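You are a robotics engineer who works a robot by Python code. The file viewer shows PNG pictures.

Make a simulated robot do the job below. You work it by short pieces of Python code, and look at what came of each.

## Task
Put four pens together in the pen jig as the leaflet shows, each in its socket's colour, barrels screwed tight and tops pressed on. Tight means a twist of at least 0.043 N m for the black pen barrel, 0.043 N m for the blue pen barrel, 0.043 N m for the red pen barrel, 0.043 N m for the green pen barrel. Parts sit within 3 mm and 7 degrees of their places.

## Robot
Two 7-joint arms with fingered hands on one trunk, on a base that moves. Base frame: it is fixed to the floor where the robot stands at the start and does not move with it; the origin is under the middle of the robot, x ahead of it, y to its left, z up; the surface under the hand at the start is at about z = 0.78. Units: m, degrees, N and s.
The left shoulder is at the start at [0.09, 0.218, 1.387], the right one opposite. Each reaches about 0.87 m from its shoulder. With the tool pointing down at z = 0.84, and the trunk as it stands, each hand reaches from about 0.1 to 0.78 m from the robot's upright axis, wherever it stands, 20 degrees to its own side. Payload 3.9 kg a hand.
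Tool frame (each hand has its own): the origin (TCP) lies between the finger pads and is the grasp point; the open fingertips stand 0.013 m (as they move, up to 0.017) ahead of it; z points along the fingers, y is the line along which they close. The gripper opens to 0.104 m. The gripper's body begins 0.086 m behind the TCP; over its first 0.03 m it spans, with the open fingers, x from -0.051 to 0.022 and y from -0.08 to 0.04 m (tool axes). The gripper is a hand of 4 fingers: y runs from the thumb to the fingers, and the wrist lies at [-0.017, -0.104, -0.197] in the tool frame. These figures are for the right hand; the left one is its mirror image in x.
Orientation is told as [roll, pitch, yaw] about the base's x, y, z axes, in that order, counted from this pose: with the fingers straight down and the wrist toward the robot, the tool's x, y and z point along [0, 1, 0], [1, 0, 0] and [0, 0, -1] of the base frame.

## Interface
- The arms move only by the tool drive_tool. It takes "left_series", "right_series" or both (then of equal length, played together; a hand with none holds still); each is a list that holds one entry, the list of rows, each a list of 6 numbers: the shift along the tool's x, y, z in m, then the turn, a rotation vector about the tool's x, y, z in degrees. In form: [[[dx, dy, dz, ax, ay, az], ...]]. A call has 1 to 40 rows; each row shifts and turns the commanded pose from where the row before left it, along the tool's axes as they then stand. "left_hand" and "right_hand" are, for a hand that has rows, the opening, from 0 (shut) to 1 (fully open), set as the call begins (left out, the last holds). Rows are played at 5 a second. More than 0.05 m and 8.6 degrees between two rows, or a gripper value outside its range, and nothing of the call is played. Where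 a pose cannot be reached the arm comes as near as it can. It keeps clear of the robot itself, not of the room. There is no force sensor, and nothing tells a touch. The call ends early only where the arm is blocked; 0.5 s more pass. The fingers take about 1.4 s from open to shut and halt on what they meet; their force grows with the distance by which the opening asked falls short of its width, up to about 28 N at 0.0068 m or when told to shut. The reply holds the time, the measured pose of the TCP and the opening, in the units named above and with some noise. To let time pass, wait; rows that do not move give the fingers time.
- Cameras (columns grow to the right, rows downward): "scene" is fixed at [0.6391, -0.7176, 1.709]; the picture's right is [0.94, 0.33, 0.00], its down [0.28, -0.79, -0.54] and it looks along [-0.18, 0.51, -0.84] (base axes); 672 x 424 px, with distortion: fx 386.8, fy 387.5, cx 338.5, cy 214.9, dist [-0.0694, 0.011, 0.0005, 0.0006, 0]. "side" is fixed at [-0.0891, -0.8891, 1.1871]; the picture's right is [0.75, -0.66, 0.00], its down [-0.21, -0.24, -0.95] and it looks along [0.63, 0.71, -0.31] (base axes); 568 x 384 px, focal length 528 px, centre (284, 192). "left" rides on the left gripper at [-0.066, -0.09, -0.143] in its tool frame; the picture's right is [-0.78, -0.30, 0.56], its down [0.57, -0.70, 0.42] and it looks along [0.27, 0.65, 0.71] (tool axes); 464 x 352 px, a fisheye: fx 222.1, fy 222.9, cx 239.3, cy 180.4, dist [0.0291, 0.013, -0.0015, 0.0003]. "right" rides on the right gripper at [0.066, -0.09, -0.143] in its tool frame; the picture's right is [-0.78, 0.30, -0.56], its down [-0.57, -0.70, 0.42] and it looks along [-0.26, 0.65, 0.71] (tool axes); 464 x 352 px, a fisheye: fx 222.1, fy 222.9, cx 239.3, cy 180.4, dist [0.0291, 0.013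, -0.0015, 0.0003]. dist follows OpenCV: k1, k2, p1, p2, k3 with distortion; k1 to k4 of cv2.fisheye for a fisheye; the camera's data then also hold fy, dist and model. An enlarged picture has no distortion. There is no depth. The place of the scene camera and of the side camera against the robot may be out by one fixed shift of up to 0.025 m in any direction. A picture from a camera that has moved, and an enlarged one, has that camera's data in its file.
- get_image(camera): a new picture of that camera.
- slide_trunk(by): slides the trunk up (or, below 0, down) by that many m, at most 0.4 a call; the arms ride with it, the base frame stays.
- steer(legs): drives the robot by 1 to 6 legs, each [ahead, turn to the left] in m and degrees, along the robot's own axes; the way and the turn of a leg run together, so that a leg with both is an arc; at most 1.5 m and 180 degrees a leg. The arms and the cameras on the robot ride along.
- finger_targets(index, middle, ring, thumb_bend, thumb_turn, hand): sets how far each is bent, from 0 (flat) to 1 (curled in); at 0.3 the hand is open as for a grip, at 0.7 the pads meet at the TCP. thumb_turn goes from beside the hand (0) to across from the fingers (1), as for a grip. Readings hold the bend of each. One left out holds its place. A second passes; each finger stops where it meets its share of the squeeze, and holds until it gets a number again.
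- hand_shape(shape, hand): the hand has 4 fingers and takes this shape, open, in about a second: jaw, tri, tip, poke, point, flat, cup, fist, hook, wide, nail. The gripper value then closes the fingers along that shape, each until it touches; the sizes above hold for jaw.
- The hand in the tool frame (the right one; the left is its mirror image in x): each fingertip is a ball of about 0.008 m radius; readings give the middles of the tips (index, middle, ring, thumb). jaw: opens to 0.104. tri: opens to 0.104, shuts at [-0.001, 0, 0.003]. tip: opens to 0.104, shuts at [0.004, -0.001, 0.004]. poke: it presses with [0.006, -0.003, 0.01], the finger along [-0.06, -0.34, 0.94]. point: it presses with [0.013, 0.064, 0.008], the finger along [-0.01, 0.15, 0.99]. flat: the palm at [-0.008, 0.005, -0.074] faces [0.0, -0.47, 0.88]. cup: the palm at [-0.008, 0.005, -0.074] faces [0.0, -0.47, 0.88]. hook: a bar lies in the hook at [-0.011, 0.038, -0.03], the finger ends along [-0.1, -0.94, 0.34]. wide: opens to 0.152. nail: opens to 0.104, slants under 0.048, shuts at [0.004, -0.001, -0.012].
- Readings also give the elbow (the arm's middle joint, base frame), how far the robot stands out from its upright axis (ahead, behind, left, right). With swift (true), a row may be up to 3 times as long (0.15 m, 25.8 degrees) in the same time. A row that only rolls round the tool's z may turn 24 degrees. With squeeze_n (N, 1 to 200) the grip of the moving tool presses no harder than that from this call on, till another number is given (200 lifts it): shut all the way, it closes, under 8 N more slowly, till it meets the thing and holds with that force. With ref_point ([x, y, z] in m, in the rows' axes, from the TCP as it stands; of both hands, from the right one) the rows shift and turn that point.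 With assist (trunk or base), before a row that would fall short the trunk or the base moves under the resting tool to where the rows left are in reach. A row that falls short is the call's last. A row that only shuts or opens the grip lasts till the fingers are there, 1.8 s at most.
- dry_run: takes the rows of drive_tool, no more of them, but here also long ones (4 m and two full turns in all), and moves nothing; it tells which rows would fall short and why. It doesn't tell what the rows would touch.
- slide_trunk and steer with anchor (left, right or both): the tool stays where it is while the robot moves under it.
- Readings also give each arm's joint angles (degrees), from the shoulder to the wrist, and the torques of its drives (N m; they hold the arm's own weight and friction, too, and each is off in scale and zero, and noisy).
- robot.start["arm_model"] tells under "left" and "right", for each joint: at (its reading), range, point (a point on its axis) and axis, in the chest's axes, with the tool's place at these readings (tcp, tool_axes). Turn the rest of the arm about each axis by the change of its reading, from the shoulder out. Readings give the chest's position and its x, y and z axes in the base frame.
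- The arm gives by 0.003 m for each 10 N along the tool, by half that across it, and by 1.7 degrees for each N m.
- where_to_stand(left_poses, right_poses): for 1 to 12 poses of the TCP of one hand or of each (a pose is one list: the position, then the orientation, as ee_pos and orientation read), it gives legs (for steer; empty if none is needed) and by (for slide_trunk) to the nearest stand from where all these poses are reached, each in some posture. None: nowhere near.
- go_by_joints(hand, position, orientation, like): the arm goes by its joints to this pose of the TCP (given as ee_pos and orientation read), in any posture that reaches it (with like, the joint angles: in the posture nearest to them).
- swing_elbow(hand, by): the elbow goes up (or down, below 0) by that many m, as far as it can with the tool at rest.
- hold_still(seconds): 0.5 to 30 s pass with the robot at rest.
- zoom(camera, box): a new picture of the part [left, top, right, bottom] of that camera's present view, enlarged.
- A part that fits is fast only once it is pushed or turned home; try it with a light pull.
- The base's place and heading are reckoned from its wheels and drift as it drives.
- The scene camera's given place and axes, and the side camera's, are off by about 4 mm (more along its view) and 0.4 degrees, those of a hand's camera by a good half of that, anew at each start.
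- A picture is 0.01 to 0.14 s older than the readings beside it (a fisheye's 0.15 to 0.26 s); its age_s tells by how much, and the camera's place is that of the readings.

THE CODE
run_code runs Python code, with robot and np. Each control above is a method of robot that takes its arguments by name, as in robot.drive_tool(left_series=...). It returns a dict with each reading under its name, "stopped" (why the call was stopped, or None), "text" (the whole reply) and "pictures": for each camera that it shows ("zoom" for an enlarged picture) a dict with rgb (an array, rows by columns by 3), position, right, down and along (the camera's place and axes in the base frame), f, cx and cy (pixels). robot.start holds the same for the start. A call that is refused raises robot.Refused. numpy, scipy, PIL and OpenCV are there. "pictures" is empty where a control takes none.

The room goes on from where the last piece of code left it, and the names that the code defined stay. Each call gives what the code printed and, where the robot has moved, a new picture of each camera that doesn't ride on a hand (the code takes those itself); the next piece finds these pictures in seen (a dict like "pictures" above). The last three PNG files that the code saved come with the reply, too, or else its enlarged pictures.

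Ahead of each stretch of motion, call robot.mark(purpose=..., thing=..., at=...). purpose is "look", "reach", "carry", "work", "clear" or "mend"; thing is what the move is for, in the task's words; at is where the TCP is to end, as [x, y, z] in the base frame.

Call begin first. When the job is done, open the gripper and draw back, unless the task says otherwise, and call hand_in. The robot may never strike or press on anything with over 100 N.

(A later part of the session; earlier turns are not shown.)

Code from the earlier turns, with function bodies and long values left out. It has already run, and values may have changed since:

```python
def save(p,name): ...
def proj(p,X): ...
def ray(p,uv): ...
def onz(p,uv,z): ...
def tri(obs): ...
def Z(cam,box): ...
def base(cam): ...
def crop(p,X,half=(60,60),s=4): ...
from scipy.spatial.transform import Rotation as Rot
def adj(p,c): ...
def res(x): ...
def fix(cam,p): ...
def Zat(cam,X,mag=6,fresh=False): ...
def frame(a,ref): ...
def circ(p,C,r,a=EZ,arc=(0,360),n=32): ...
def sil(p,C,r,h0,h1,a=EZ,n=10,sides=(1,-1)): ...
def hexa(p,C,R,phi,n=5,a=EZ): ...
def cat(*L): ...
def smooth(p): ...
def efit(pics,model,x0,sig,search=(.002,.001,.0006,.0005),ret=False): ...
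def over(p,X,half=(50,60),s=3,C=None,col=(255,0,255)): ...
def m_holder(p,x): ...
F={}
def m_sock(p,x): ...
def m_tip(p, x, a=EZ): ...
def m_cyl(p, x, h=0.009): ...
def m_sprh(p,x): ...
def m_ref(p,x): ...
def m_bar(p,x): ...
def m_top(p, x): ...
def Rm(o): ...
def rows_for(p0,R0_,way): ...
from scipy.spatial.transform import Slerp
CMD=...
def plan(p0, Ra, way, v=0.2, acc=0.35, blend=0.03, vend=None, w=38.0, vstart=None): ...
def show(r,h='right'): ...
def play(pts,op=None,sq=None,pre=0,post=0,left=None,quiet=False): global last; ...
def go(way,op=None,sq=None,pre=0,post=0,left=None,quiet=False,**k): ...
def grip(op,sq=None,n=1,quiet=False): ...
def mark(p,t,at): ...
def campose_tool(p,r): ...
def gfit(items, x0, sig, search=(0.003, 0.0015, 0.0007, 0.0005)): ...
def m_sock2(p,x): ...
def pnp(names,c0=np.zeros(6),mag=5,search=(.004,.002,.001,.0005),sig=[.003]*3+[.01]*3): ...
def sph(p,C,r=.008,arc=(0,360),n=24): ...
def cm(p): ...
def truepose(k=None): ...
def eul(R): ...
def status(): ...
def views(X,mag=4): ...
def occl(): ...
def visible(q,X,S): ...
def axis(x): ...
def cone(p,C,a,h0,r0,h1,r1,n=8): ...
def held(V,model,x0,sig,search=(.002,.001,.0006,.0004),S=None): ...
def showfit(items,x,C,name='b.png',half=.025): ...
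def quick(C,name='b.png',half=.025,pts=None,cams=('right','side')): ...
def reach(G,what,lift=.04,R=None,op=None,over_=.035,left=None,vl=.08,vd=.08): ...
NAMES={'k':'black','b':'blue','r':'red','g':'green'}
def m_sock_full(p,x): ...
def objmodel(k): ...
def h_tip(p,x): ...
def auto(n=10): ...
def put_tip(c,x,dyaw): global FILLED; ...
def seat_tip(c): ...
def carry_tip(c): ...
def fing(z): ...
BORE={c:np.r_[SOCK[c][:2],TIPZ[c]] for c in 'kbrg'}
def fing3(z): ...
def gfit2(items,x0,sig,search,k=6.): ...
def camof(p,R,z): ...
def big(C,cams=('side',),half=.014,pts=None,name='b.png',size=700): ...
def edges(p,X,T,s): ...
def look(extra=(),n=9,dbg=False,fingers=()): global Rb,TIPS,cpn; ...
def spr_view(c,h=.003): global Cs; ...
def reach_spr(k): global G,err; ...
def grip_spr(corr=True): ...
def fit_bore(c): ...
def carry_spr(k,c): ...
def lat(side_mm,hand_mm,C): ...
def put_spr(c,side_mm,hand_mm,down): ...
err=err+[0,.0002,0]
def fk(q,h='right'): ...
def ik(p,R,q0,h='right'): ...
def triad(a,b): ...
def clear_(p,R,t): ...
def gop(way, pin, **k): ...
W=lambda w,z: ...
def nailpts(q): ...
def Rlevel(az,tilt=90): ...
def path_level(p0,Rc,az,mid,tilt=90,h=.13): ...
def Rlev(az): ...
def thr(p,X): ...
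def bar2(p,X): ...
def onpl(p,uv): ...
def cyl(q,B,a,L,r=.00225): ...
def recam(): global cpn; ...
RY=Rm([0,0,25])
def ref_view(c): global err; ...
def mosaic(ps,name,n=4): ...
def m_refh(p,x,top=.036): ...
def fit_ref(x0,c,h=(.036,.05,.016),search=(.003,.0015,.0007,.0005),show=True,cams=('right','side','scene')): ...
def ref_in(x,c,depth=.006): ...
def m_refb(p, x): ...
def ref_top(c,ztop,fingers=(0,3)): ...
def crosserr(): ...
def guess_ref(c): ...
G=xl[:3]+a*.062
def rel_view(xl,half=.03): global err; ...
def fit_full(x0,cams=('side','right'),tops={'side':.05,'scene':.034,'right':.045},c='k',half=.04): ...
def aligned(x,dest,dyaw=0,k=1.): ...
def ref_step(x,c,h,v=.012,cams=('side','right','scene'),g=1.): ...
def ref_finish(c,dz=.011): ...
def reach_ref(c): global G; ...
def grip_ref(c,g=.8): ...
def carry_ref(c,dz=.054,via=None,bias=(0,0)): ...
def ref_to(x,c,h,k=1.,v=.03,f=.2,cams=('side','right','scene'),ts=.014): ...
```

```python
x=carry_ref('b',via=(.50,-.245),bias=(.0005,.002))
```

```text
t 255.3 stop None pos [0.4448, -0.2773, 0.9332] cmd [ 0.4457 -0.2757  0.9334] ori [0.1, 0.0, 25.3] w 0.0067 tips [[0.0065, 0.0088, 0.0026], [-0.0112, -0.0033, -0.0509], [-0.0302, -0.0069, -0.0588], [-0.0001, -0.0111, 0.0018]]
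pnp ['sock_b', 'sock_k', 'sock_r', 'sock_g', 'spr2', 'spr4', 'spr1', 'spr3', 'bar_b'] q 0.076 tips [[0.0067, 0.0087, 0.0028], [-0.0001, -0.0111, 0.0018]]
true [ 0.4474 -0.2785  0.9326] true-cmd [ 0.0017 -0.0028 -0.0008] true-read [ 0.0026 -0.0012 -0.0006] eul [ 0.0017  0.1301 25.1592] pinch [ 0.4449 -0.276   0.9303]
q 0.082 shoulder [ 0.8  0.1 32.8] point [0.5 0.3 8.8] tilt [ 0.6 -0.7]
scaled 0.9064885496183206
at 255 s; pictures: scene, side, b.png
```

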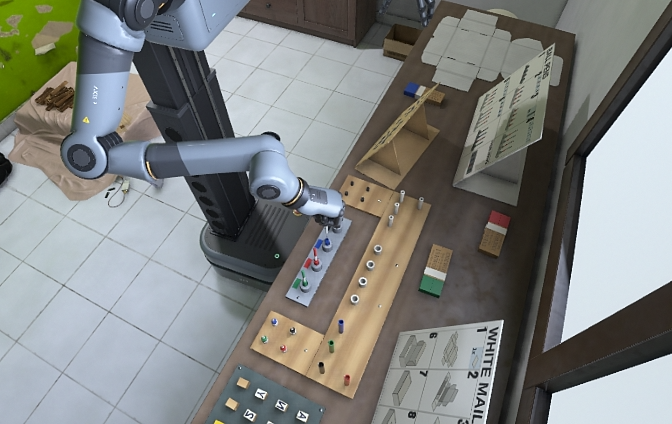

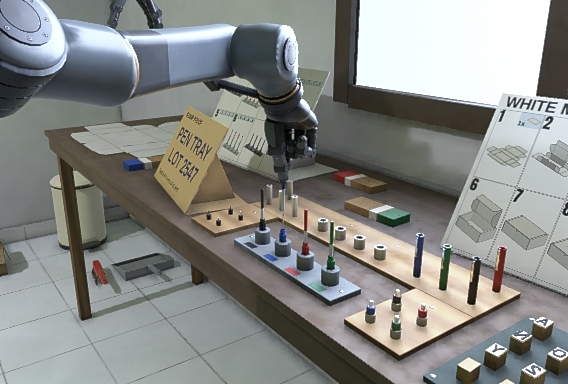

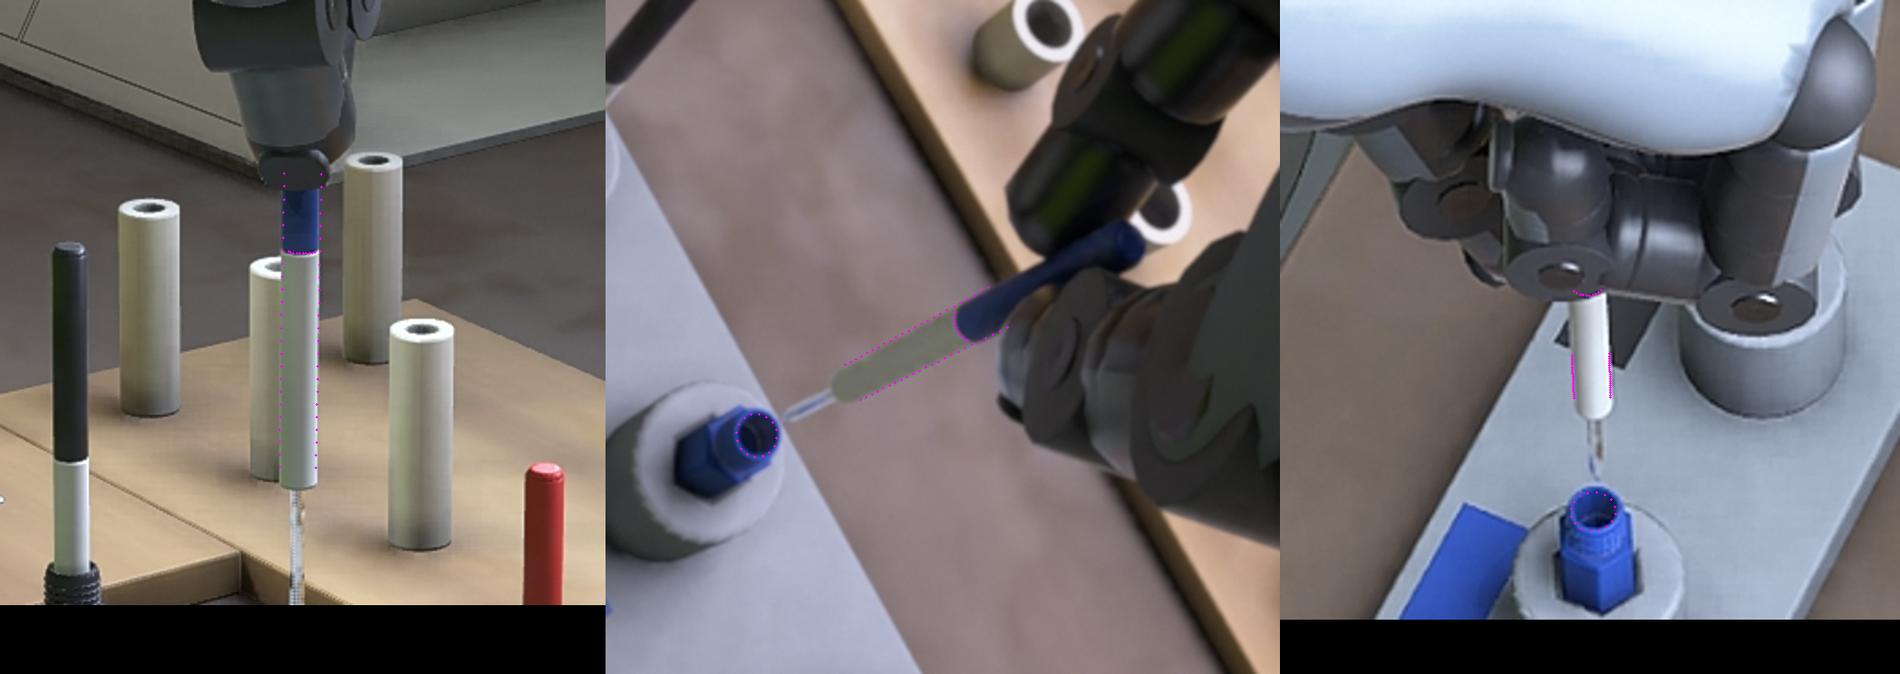

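```python
x=ref_to(x,'b',.007,ts=.025)
```

```text
pnp ['sock_b', 'sock_k', 'sock_r', 'sock_g', 'spr2', 'spr4', 'spr1', 'spr3', 'bar_b'] q 0.082 tips [[0.0067, 0.0086, 0.0028], [-0.0001, -0.0098, 0.0033]]
true [ 0.4464 -0.2773  0.9058] true-cmd [ 0.0022 -0.0024 -0.0019] true-read [ 0.002  -0.0012  0.001 ] eul [-0.8944 -0.2712 25.1719] pinch [ 0.4445 -0.2747  0.9027]
0.0061
q 0.073 shoulder [1.2 1.  5.8] point [  1.2   1.2 -18.2] tilt [-0.2 -0.4]
scaled 0.9143407122232916
at 257 s; pictures: scene, side, b.png
```

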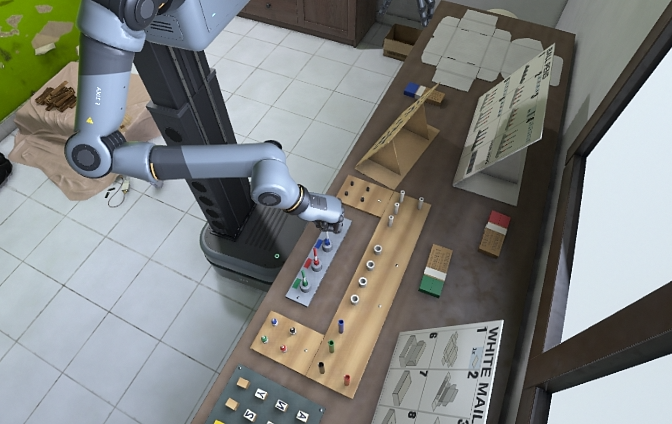

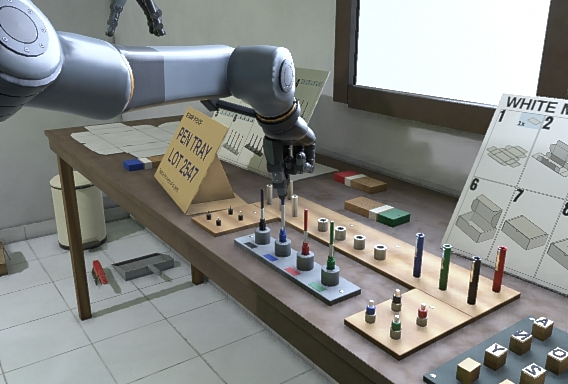

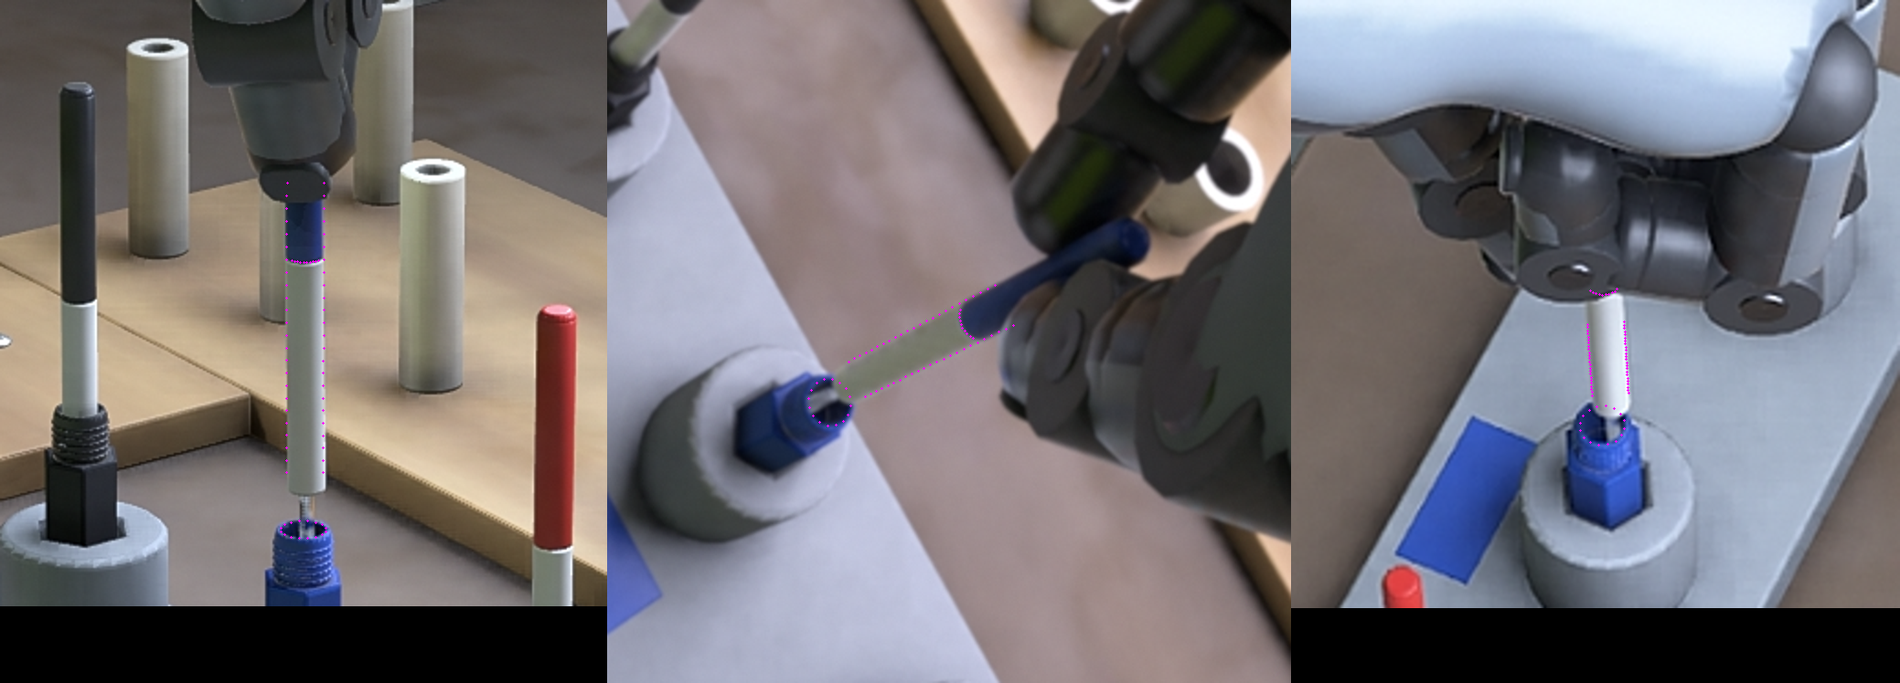

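```python
x=ref_step(x,'b',.002,v=.006,cams=('side','right','scene'))
big(BORE['b']+[0,0,.002],cams=('right','side','scene'),half=.010,size=500,name='a.png',pts=lambda q:np.vstack([circ(q,BORE['b'],.0035)[0],sil(q,BORE['b'],.0045,-.007,-.001)[0],circ(q,x[:3],.0028)[0]]))
```

```text
code26:8: RuntimeWarning: invalid value encountered in arccos
  C=F[k][:3]-[0,0,.01 if k[:3] not in('bar','ref') else .025];d=C-b['position'];D=np.linalg.norm(d);ang=np.degrees(np.arccos(d@b['along']/D))
pnp ['sock_b', 'sock_k', 'sock_r', 'sock_g', 'spr2', 'spr4', 'spr1', 'spr3', 'bar_b'] q 0.076 tips [[0.0066, 0.0086, 0.0028], [-0.0002, -0.0098, 0.0034]]
true [ 0.4444 -0.2787  0.9021] true-cmd [ 0.0013 -0.0026 -0.0018] true-read [ 0.0015 -0.0005  0.0004] eul [-0.8889 -0.2741 25.1771] pinch [ 0.4425 -0.276   0.8989]
0.0061 [0.7, 0.97, 0.99, 0.68, 1.0]
q 0.078 shoulder [-1.  -0.3  2.4] point [ -0.8  -0.1 -21.6] tilt [-0.4 -0.4]
scaled 0.9161041465766635
[(540, 540, 3), (490, 490, 3), (506, 506, 3)]
at 259 s; pictures: scene, side, b.png, a.png
```

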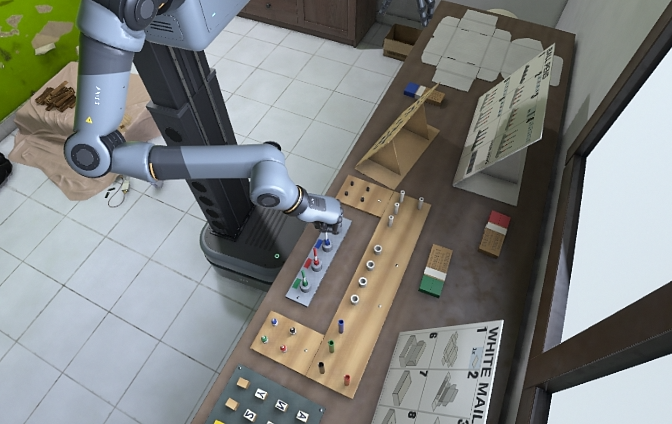

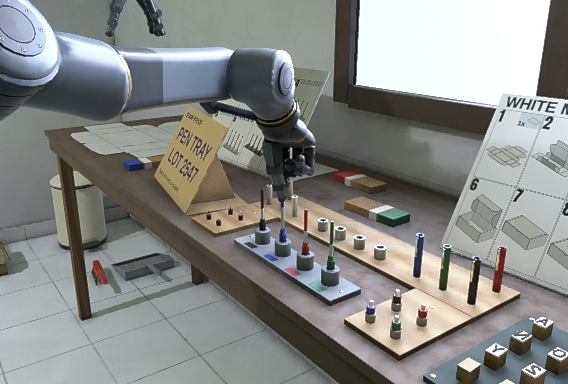

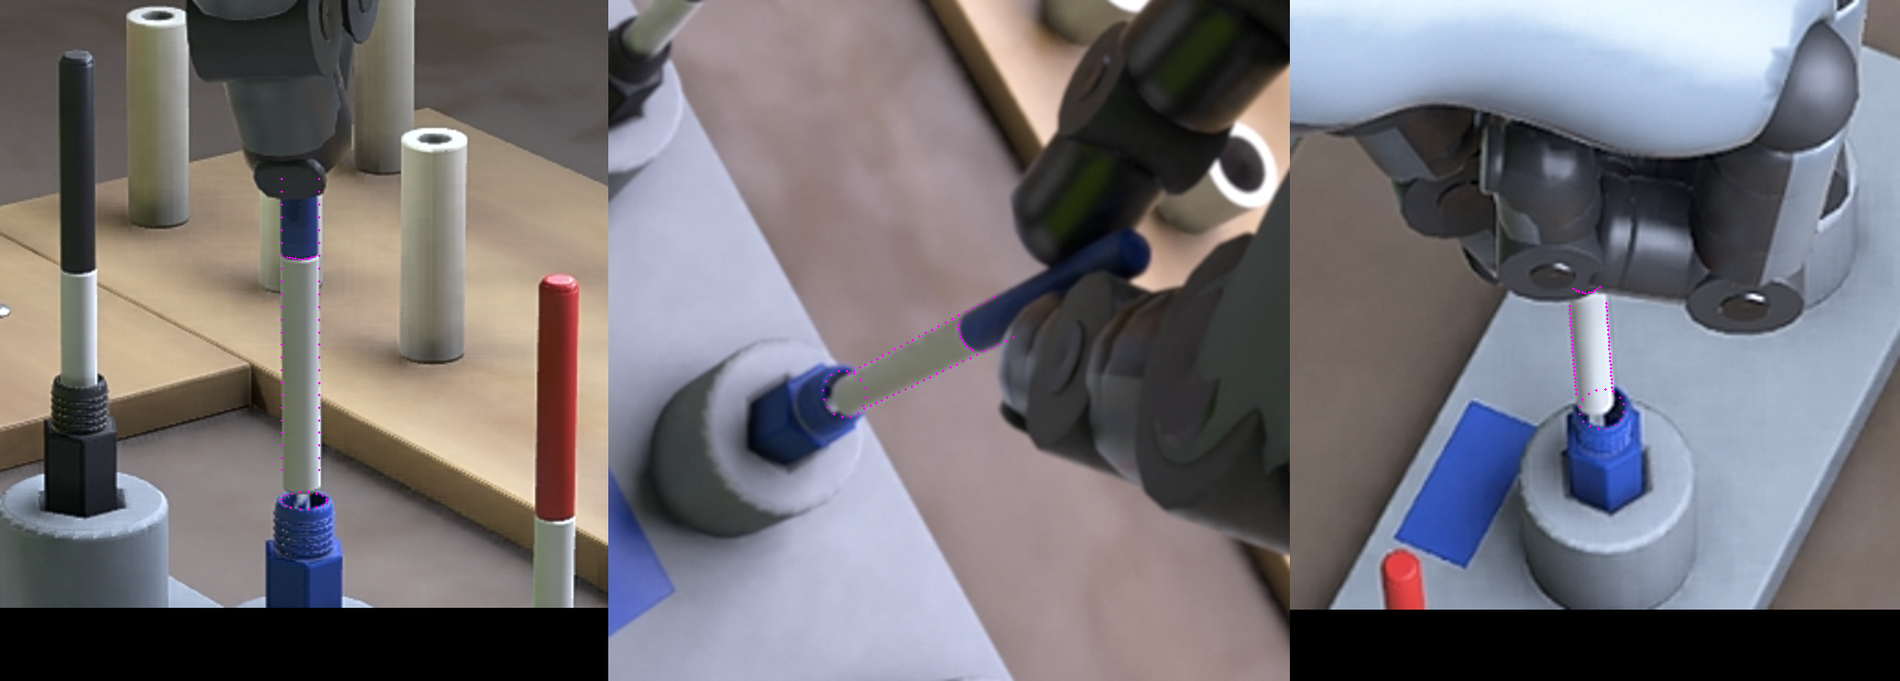

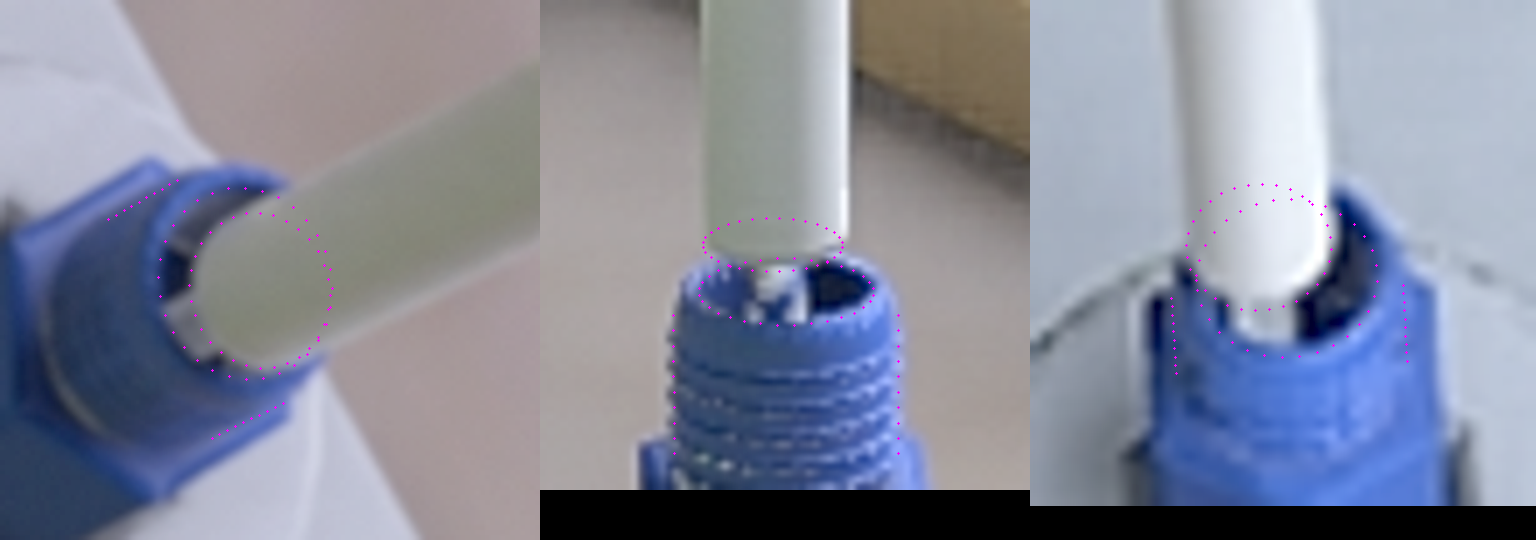

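```python
x=ref_step(x,'b',.0008,v=.005,cams=('side','right','scene'),g=.7)
```

```text
pnp ['sock_b', 'sock_k', 'sock_r', 'sock_g', 'spr2', 'spr4', 'spr1', 'spr3', 'bar_b'] q 0.075 tips [[0.0066, 0.0086, 0.0028], [-0.0002, -0.0098, 0.0034]]
true [ 0.4453 -0.2785  0.9008] true-cmd [ 0.0017 -0.0026 -0.0014] true-read [ 0.0019 -0.0007 -0.0009] eul [-0.8904 -0.2856 25.1881] pinch [ 0.4435 -0.2759  0.8977]
0.0061 [0.7, 0.97, 0.99, 0.68, 1.0]
q 0.075 shoulder [-0.1  0.1  1.1] point [  0.    0.4 -22.9] tilt [-0.2 -0.7]
scaled 0.9187620889748549
at 260 s; pictures: scene, side, b.png
```

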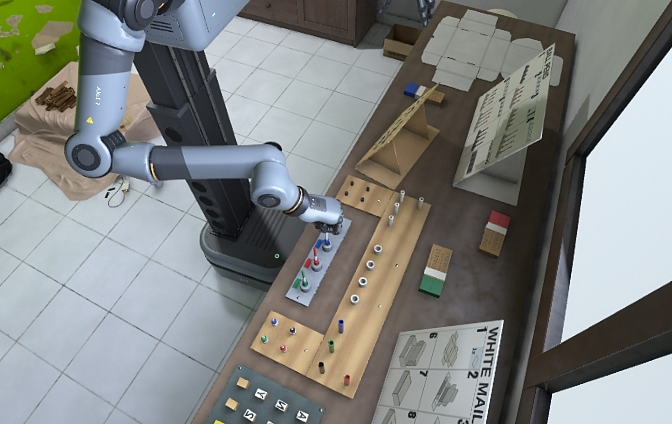

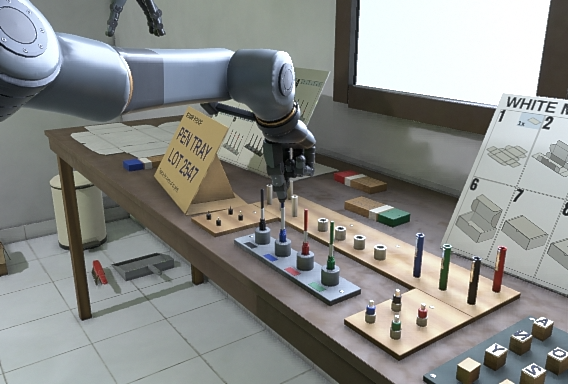

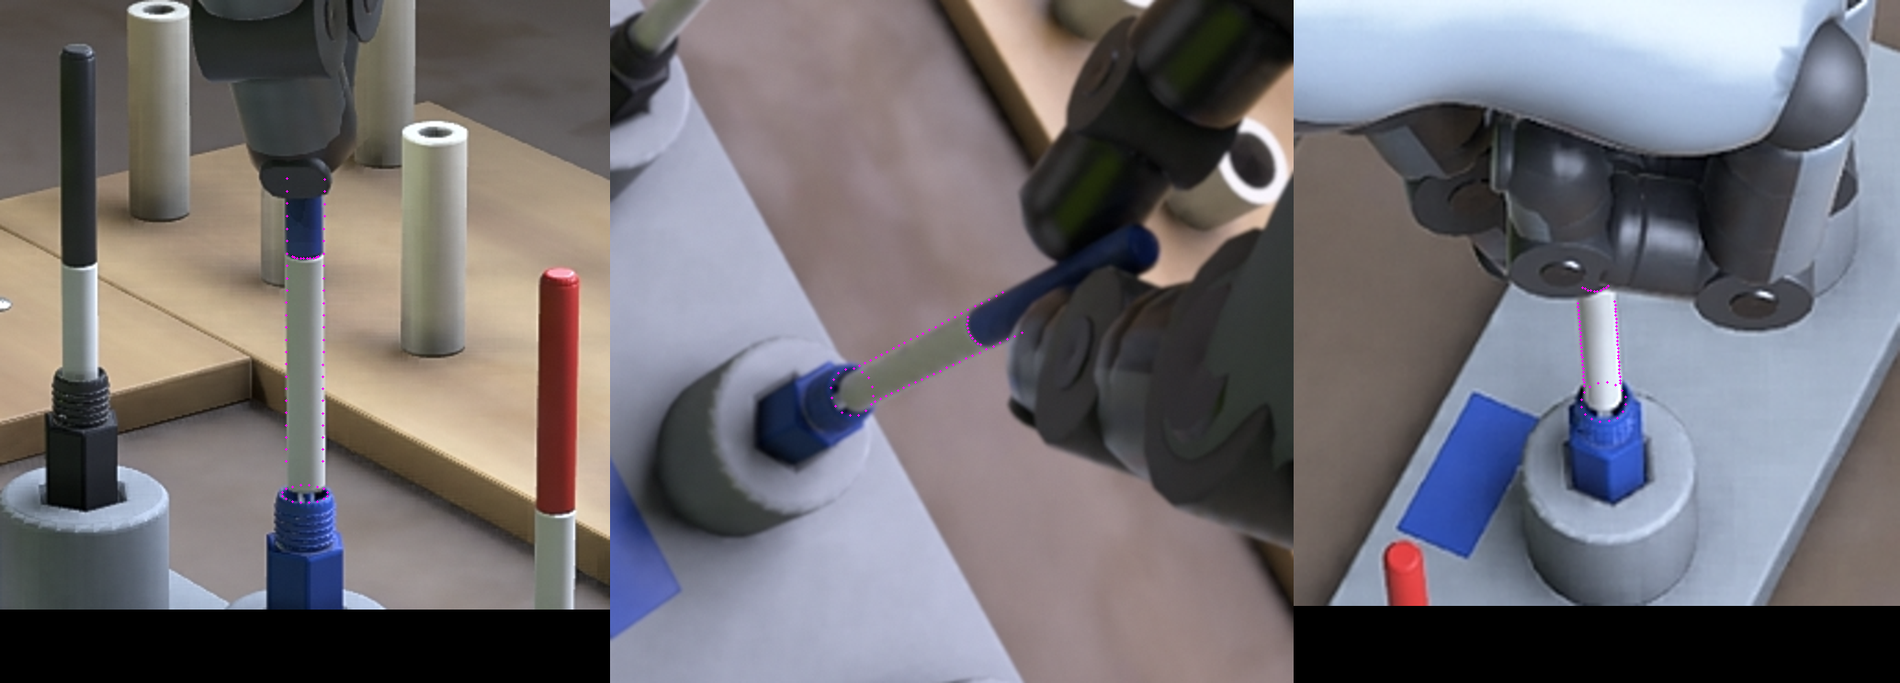

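```python
x=ref_step(x,'b',-.003,v=.007,cams=('side','right'),g=0.)
if x[2]-BORE['b'][2]<-.0015 and np.abs(x[3:]).max()<.04:
    x=ref_finish('b',.011)
```

```text
pnp ['sock_b', 'sock_k', 'sock_r', 'sock_g', 'spr2', 'spr4', 'spr1', 'spr3', 'bar_b'] q 0.09 tips [[0.0067, 0.0086, 0.0028], [0.0003, -0.0091, 0.0018]]
true [ 0.4454 -0.2779  0.8967] true-cmd [ 0.0017 -0.002  -0.0014] true-read [ 0.0018 -0.0007  0.0006] eul [-0.8527 -0.3083 25.1958] pinch [ 0.4437 -0.2749  0.8943]
0.0059 [0.7, 0.97, 0.99, 0.68, 1.0]
q 0.055 shoulder [-0.  -0.2 -2.7] point [  0.1  -0.2 -26.7] tilt [-0.2  0. ]
0.0059
pnp ['sock_b', 'sock_k', 'sock_r', 'sock_g', 'spr2', 'spr4', 'spr1', 'spr3', 'bar_b'] q 0.083 tips [[0.0085, 0.0154, 0.0034], [-0.0001, -0.0175, 0.0024]]
q 0.061 shoulder [  0.7   0.4 -19.1] point [  1.    0.6 -43.1] tilt [-0.8 -0.4]
at 264 s; pictures: scene, side, b.png
```

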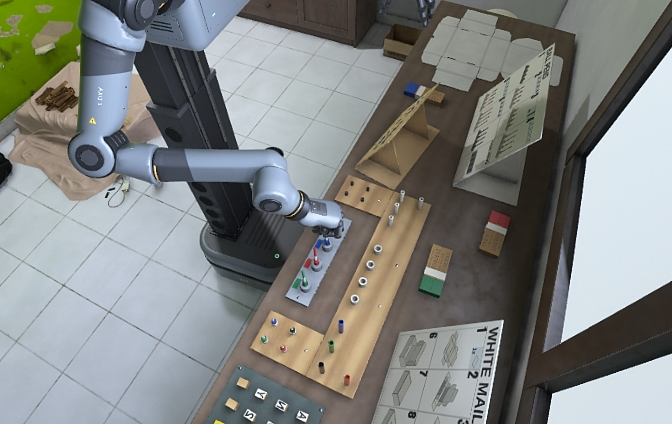

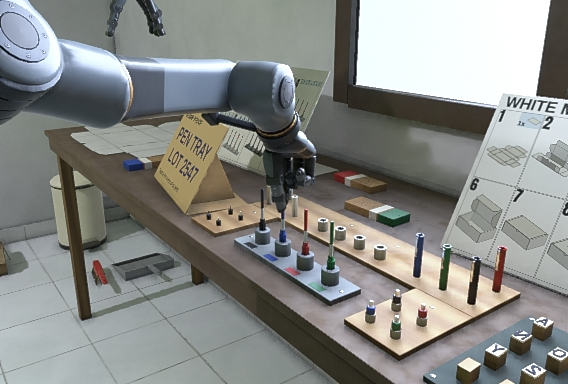

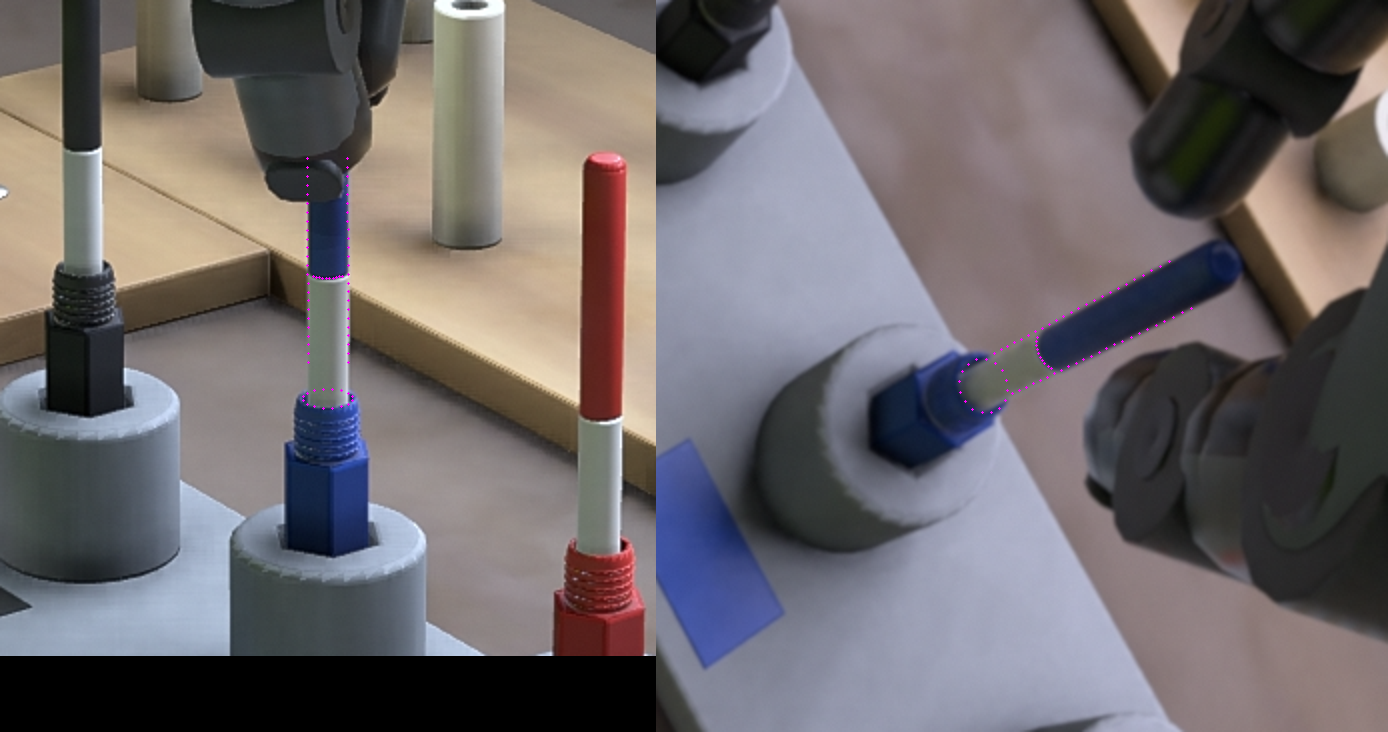

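```python
p0,Rc=CMD['right']
mark('clear','blue refill',p0+[0,0,.045])
go([(p0+[0,0,.045],Rc,.12)],quiet=True)
last=robot.hand_shape(shape='tri',hand='right');print(last['right_fingertips'],last['right_bend'])
PIN=TRI=np.array([-.0018,.0018,.0035])
ims=[Zat('side',F['bar_'+c][:3]-[0,0,.035],6) for c in 'bk']+[Zat('scene',np.array([.565,-.53,.83]),6)]
mosaic(ims,'b.png',3)
for c in 'kbrg':
    P0=np.r_[BORE[c][:2],.888]
    for ya in (170,):
        way=[(P0-Rm([0,0,y])@TRI,Rm([0,0,y])) for y in np.r_[np.linspace(25,ya,4)[1:],np.linspace(ya,-120,9)[1:]]]
        d=robot.dry_run(right_series=[rows_for(*CMD['right'],way)]);print(c,ya,d['text'][:400].split('\n')[0])
```

```text
[[0.0118, 0.0565, 0.0037], [-0.011, 0.054, 0.0056], [-0.0303, -0.0065, -0.054], [0.0, -0.0589, 0.0025]] [0.32, 0.34, 0.95, 0.35, 0.98]
k 170 every row is in reach
b 170 every row is in reach
r 170 every row is in reach
g 170 every row is in reach
at 267 s; pictures: scene, side, b.png
```

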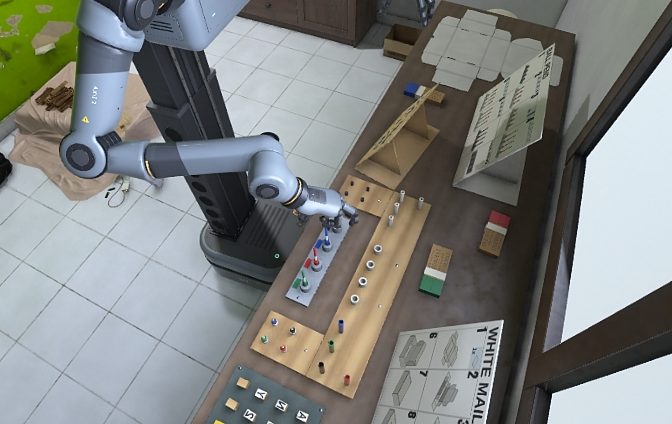

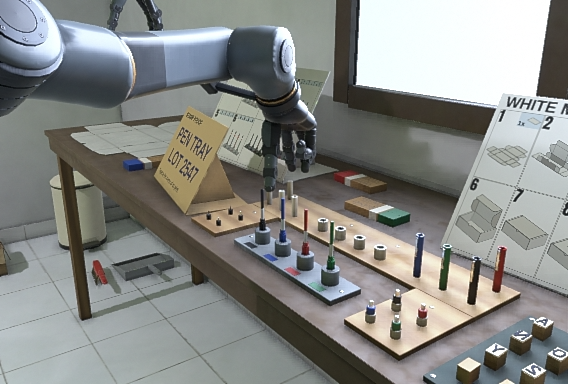

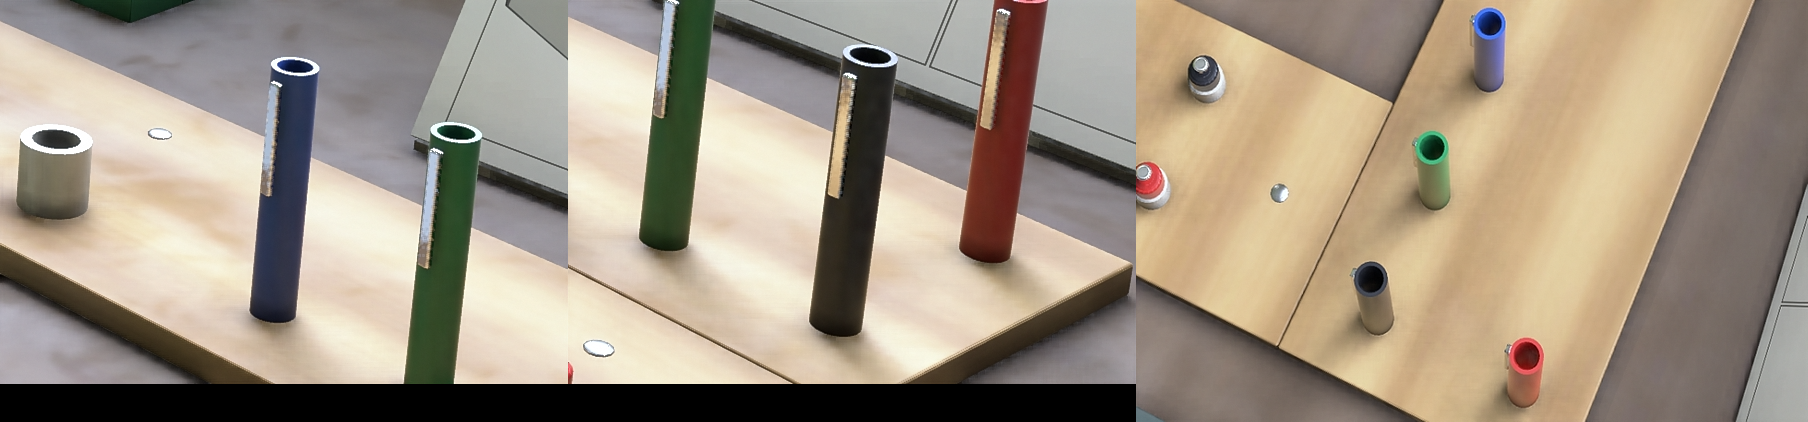

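```python
RY=Rm([0,0,66]);OFF=np.array([.0015,-.0015,-.0012])
def bar_view(c):
    global err
    look(['bar_'+c],fingers=(0,1,3));p,R=status();err=p+R@PIN-G;print('err',err*1e3,'tool',R.T@err*1e3)
    big(G,cams=('right','side'),half=.03,size=700,pts=lambda z:np.vstack([fing3(z),sil(z,F['bar_'+c][:3],.006,-.04,0)[0],circ(z,F['bar_'+c][:3],.006)[0]]))
def reach_bar(c,lift=0.):
    global G
    G=np.array([*F['bar_'+c][:2],.8586-.012])
    tgt=G-RY@PIN-OFF;p0,Rc=CMD['right'];mark('reach',NAMES[c]+' barrel',tgt)
    way=[(p0+[0,0,lift*.5],Rc,.08),(p0+[0,0,lift],Rc,.15)] if lift else []
    mid=(p0+tgt)/2;mid[2]=max(p0[2]+lift,.925)
    Rmid=Slerp([0,1],Rot.from_matrix([Rc,RY]))(.5).as_matrix()
    go(way+[(mid,Rmid),(tgt+[0,0,.045],RY),(tgt,RY,.06)],blend=.025,post=2,op=.27)
    bar_view(c)
reach_bar('b')
```

```text
t 270.3 stop None pos [0.5443, -0.4696, 0.8612] cmd [ 0.5462 -0.4707  0.8513] ori [0.2, -0.1, 66.2] w 0.0296 tips [[0.0087, 0.0227, 0.0039], [-0.0103, 0.0214, 0.0036], [-0.0303, -0.0065, -0.054], [0.0005, -0.0226, 0.0028]]
t: 270.3
left_ee_pos: [0.4689, 0.2614, 1.1409]
left_orientation: [0.0, 0.0, 0.0]
left_width: 0.1036
left_shape: jaw
left_bend: [0.3, 0.3, 0.3, 0.3, 0.98]
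left_fingertips: [[-0.0122, 0.0591, 0.0025], [0.0109, 0.0599, 0.0039], [0.0351, 0.0604, 0.0002], [-0.0005, -0.0594, 0.001]]
left_joint angles: [65.0, 104.8, -72.1, 128.7, -112.4, 47.8, -125.8]
left_joint torques: [8.84, 6.52, 7.1, -0.98, 0.26, -0.57, -0.01]
left_elbow: [0.1313, 0.4974, 1.4602]
right_ee_pos: [0.5443, -0.4696, 0.8612]
right_orientation: [0.2, -0.1, 66.2]
right_width: 0.0296
right_shape: tri
right_bend: [0.59, 0.59, 0.95, 0.58, 1.0]
right_fingertips: [[0.0087, 0.0227, 0.0039], [-0.0103, 0.0214, 0.0036], [-0.0303, -0.0065, -0.054], [0.0005, -0.0226, 0.0028]]
right_joint angles: [42.9, 40.6, -18.2, 17.5, 89.8, -74.9, -105.6]
right_joint torques: [13.88, 11.01, 2.46, 4.39, -0.08, -0.24, 0.06]
right_elbow: [0.2884, -0.3723, 1.236]
right hand out of reach, approached as far as the arm can: row 11 (row 11: the arm is stretched; short by 0.005 m and 0.0 degrees)
right joints allow a turn about the tool's z of: [0.0, 0.0]
trunk travel left (down, up): [-0.823, 0.117]
robot x, y, heading: [0.0, -0.0018, 0.2]
stands out: [0.603, 0.235, 0.574, 0.631]
chest position: [-0.001, 0.0002, 1.3691]
chest axes: [[1.0, 0.0001, 0.0003], [-0.0001, 1.0, 0.0002], [-0.0003, -0.0002, 1.0]]
pnp ['bar_b', 'bar_g', 'sock_g', 'hold_k', 'sock_r', 'hold_g', 'sock_b', 'hold_b', 'hold_r', 'sock_k'] q 0.066 tips [[0.0088, 0.023, 0.0038], [-0.0102, 0.0216, 0.0036], [0.0005, -0.0226, 0.0028]]
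true [ 0.549  -0.4688  0.8596] true-cmd [0.0027 0.002  0.0083] true-read [ 0.0047  0.0008 -0.0016] eul [ 0.1065 -0.1858 66.2571] pinch [ 0.5448 -0.4667  0.8563]
err [1.2359 3.4921 9.4673] tool [ 0.2924  3.7248 -9.4547]
[(824, 824, 3), (702, 702, 3)]
at 270 s; pictures: scene, side, b.png
```

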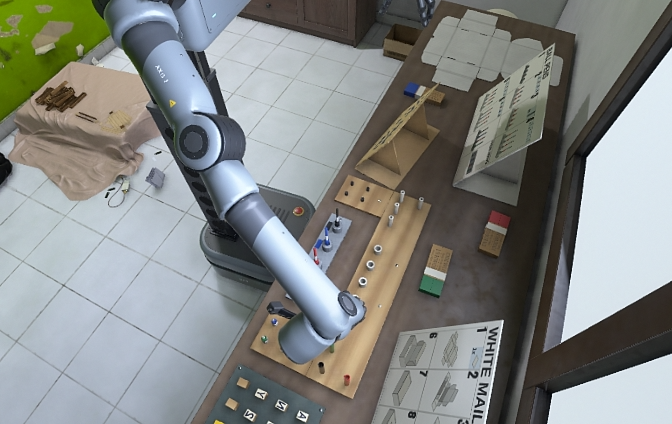

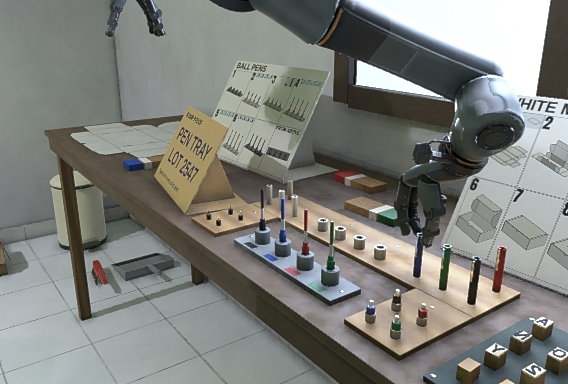

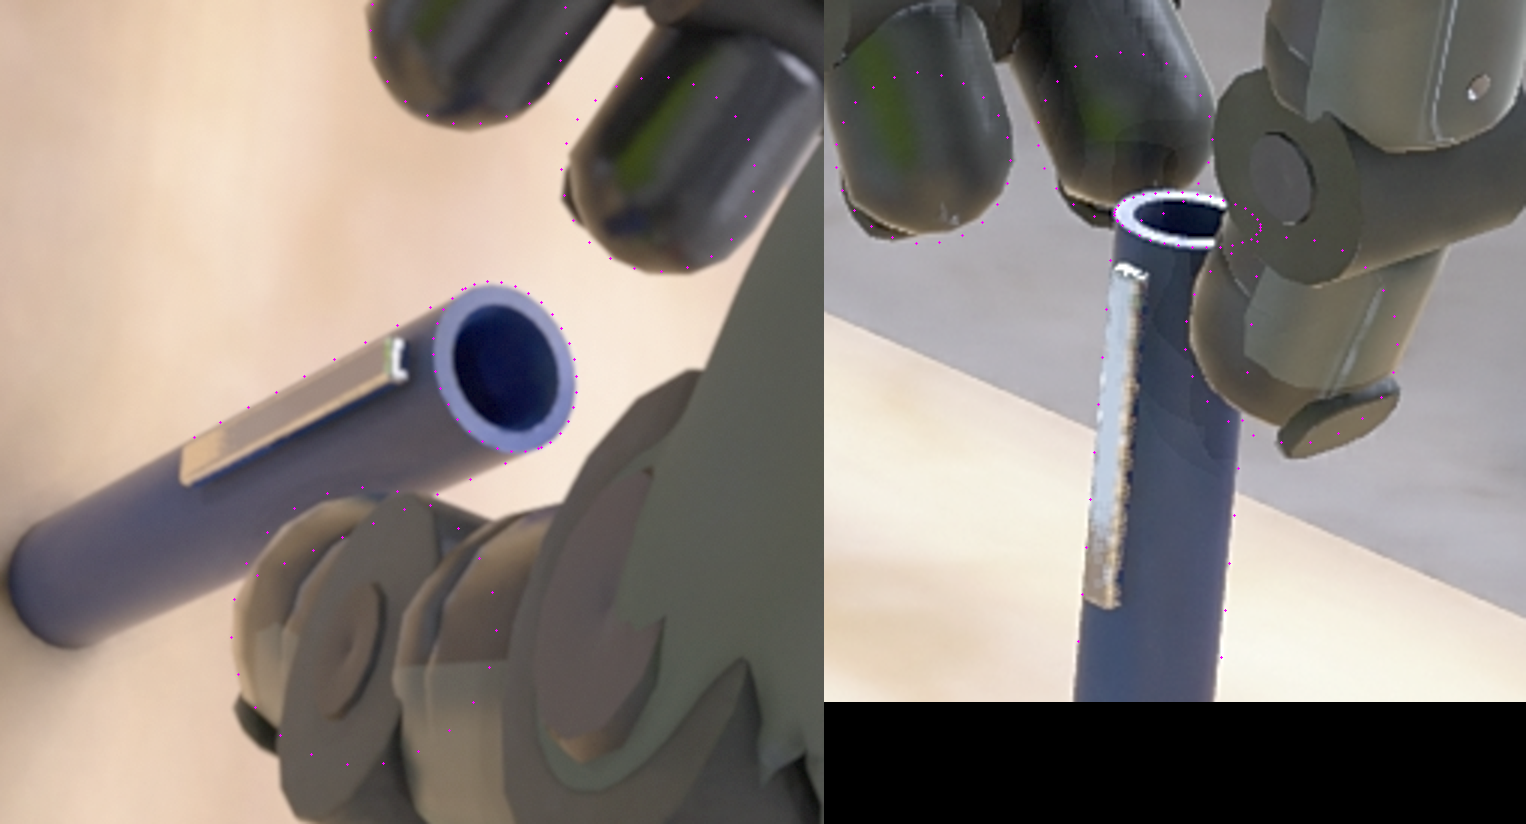

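```python
d=robot.dry_run(right_series=[[[0,0,-.02,0,0,0]]]);print(d['text']);print({k:v for k,v in d.items() if k not in('text','pictures')})
pr=np.array(last['right_ee_pos']);Rr=Rm(last['right_orientation']);print((pr+[0,0,.02]+np.array(last['right_fingertips'])@Rr.T).round(4))
CMD['right']=[pr.copy(),Rm([0,0,66])]
for c,ys in (('b',(52,48,44)),('g',(44,-50,-70)),('k',(-50,-70)),('r',(-50,-60,-70))):
    for y in ys:
        R=Rm([0,0,y]);t=np.array([*F['bar_'+c][:2],.8466])-R@TRI
        way=[(t,R)] if c=='b' else [(pr+[-.05,.05,.06],Rm([0,0,66])),(t+[-.05,.05,.08],Rm([0,0,(66+y)/2-20])),(t+[0,0,.06],R),(t,R)]
        d=robot.dry_run(right_series=[rows_for(*CMD['right'],way)]);print(c,y,np.linalg.norm(t+R@[-.017,-.104,-.197]-[.068,-.222,1.37]).round(3),d['text'].split('\n')[0][:200])
print(np.linalg.norm(pr+Rr@[-.017,-.104,-.197]-[.068,-.222,1.37]))
```

```text
every row is in reach
right fingertips at the last pose, as now bent (base frame): [[0.546, -0.448, 0.877], [0.565, -0.456, 0.877], [0.57, -0.49, 0.935], [0.536, -0.492, 0.878]]
{'stopped': None, 'every row is in reach': '', 'right fingertips at the last pose, as now bent (base frame)': [[0.546, -0.448, 0.877], [0.565, -0.456, 0.877], [0.57, -0.49, 0.935], [0.536, -0.492, 0.878]]}
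[[ 0.5455 -0.4453  0.8774]
 [ 0.5624 -0.4542  0.8776]
 [ 0.5695 -0.4879  0.9351]
 [ 0.5347 -0.4901  0.8784]]
b 52 0.637 every row is in reach
b 48 0.63 every row is in reach
b 44 0.624 every row is in reach
g 44 0.649 every row is in reach
g -50 0.561 every row is in reach
g -70 0.573 every row is in reach
k -50 0.579 every row is in reach
k -70 0.589 every row is in reach
r -50 0.624 every row is in reach
r -60 0.628 every row is in reach
r -70 0.636 every row is in reach
0.6502726923718947
at 270 s; pictures: scene, side
```

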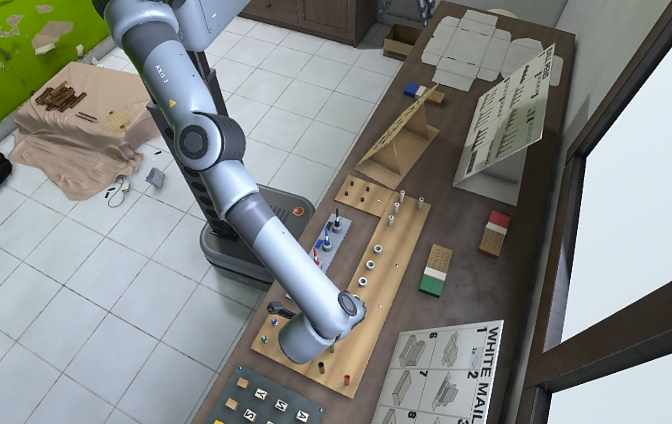

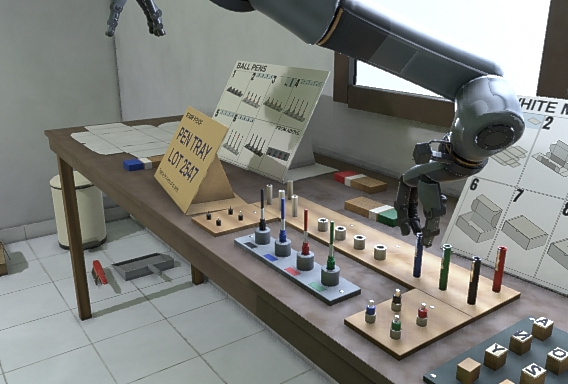

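```python
CMD['right']=[pr+[.001,-.002,-.0003],Rm([0,0,66])]
p,R=truepose();RY=Rm([0,0,48]);p0=CMD['right'][0]
tgt=p0+(G-RY@PIN)-p+[.001,0,0];print(tgt)
R1=Rm([0,0,57]);mid=p0+(G+[0,0,.008]+err*[.4,.4,0]-R1@PIN)-p
go([(mid,R1,.03),(tgt,RY,.03)],blend=.003,post=2,w=25)
bar_view('b')
```

```text
[ 0.5449 -0.4743  0.8514]
t 272.1 stop None pos [0.545, -0.4732, 0.8524] cmd [ 0.5449 -0.4743  0.8514] ori [0.2, -0.3, 48.3] w 0.0296 tips [[0.0087, 0.0227, 0.0039], [-0.0103, 0.0214, 0.0036], [-0.0303, -0.0065, -0.054], [0.0005, -0.0226, 0.0028]]
pnp ['bar_b', 'sock_g', 'bar_r', 'sock_r', 'hold_k', 'hold_g', 'sock_b', 'hold_b', 'sock_k', 'hold_r'] q 0.058 tips [[0.0087, 0.0229, 0.0035], [-0.0103, 0.0215, 0.0036], [0.0006, -0.0226, 0.0029]]
true [ 0.5476 -0.4733  0.8514] true-cmd [ 0.0027  0.001  -0.    ] true-read [ 0.0026 -0.0001 -0.001 ] eul [ 0.0084 -0.1606 48.2233] pinch [ 0.5442 -0.4701  0.8482]
err [-0.0208 -1.8563  1.3158] tool [-1.221  -1.3945 -1.3199]
[(848, 848, 3), (702, 702, 3)]
at 272 s; pictures: scene, side, b.png
```

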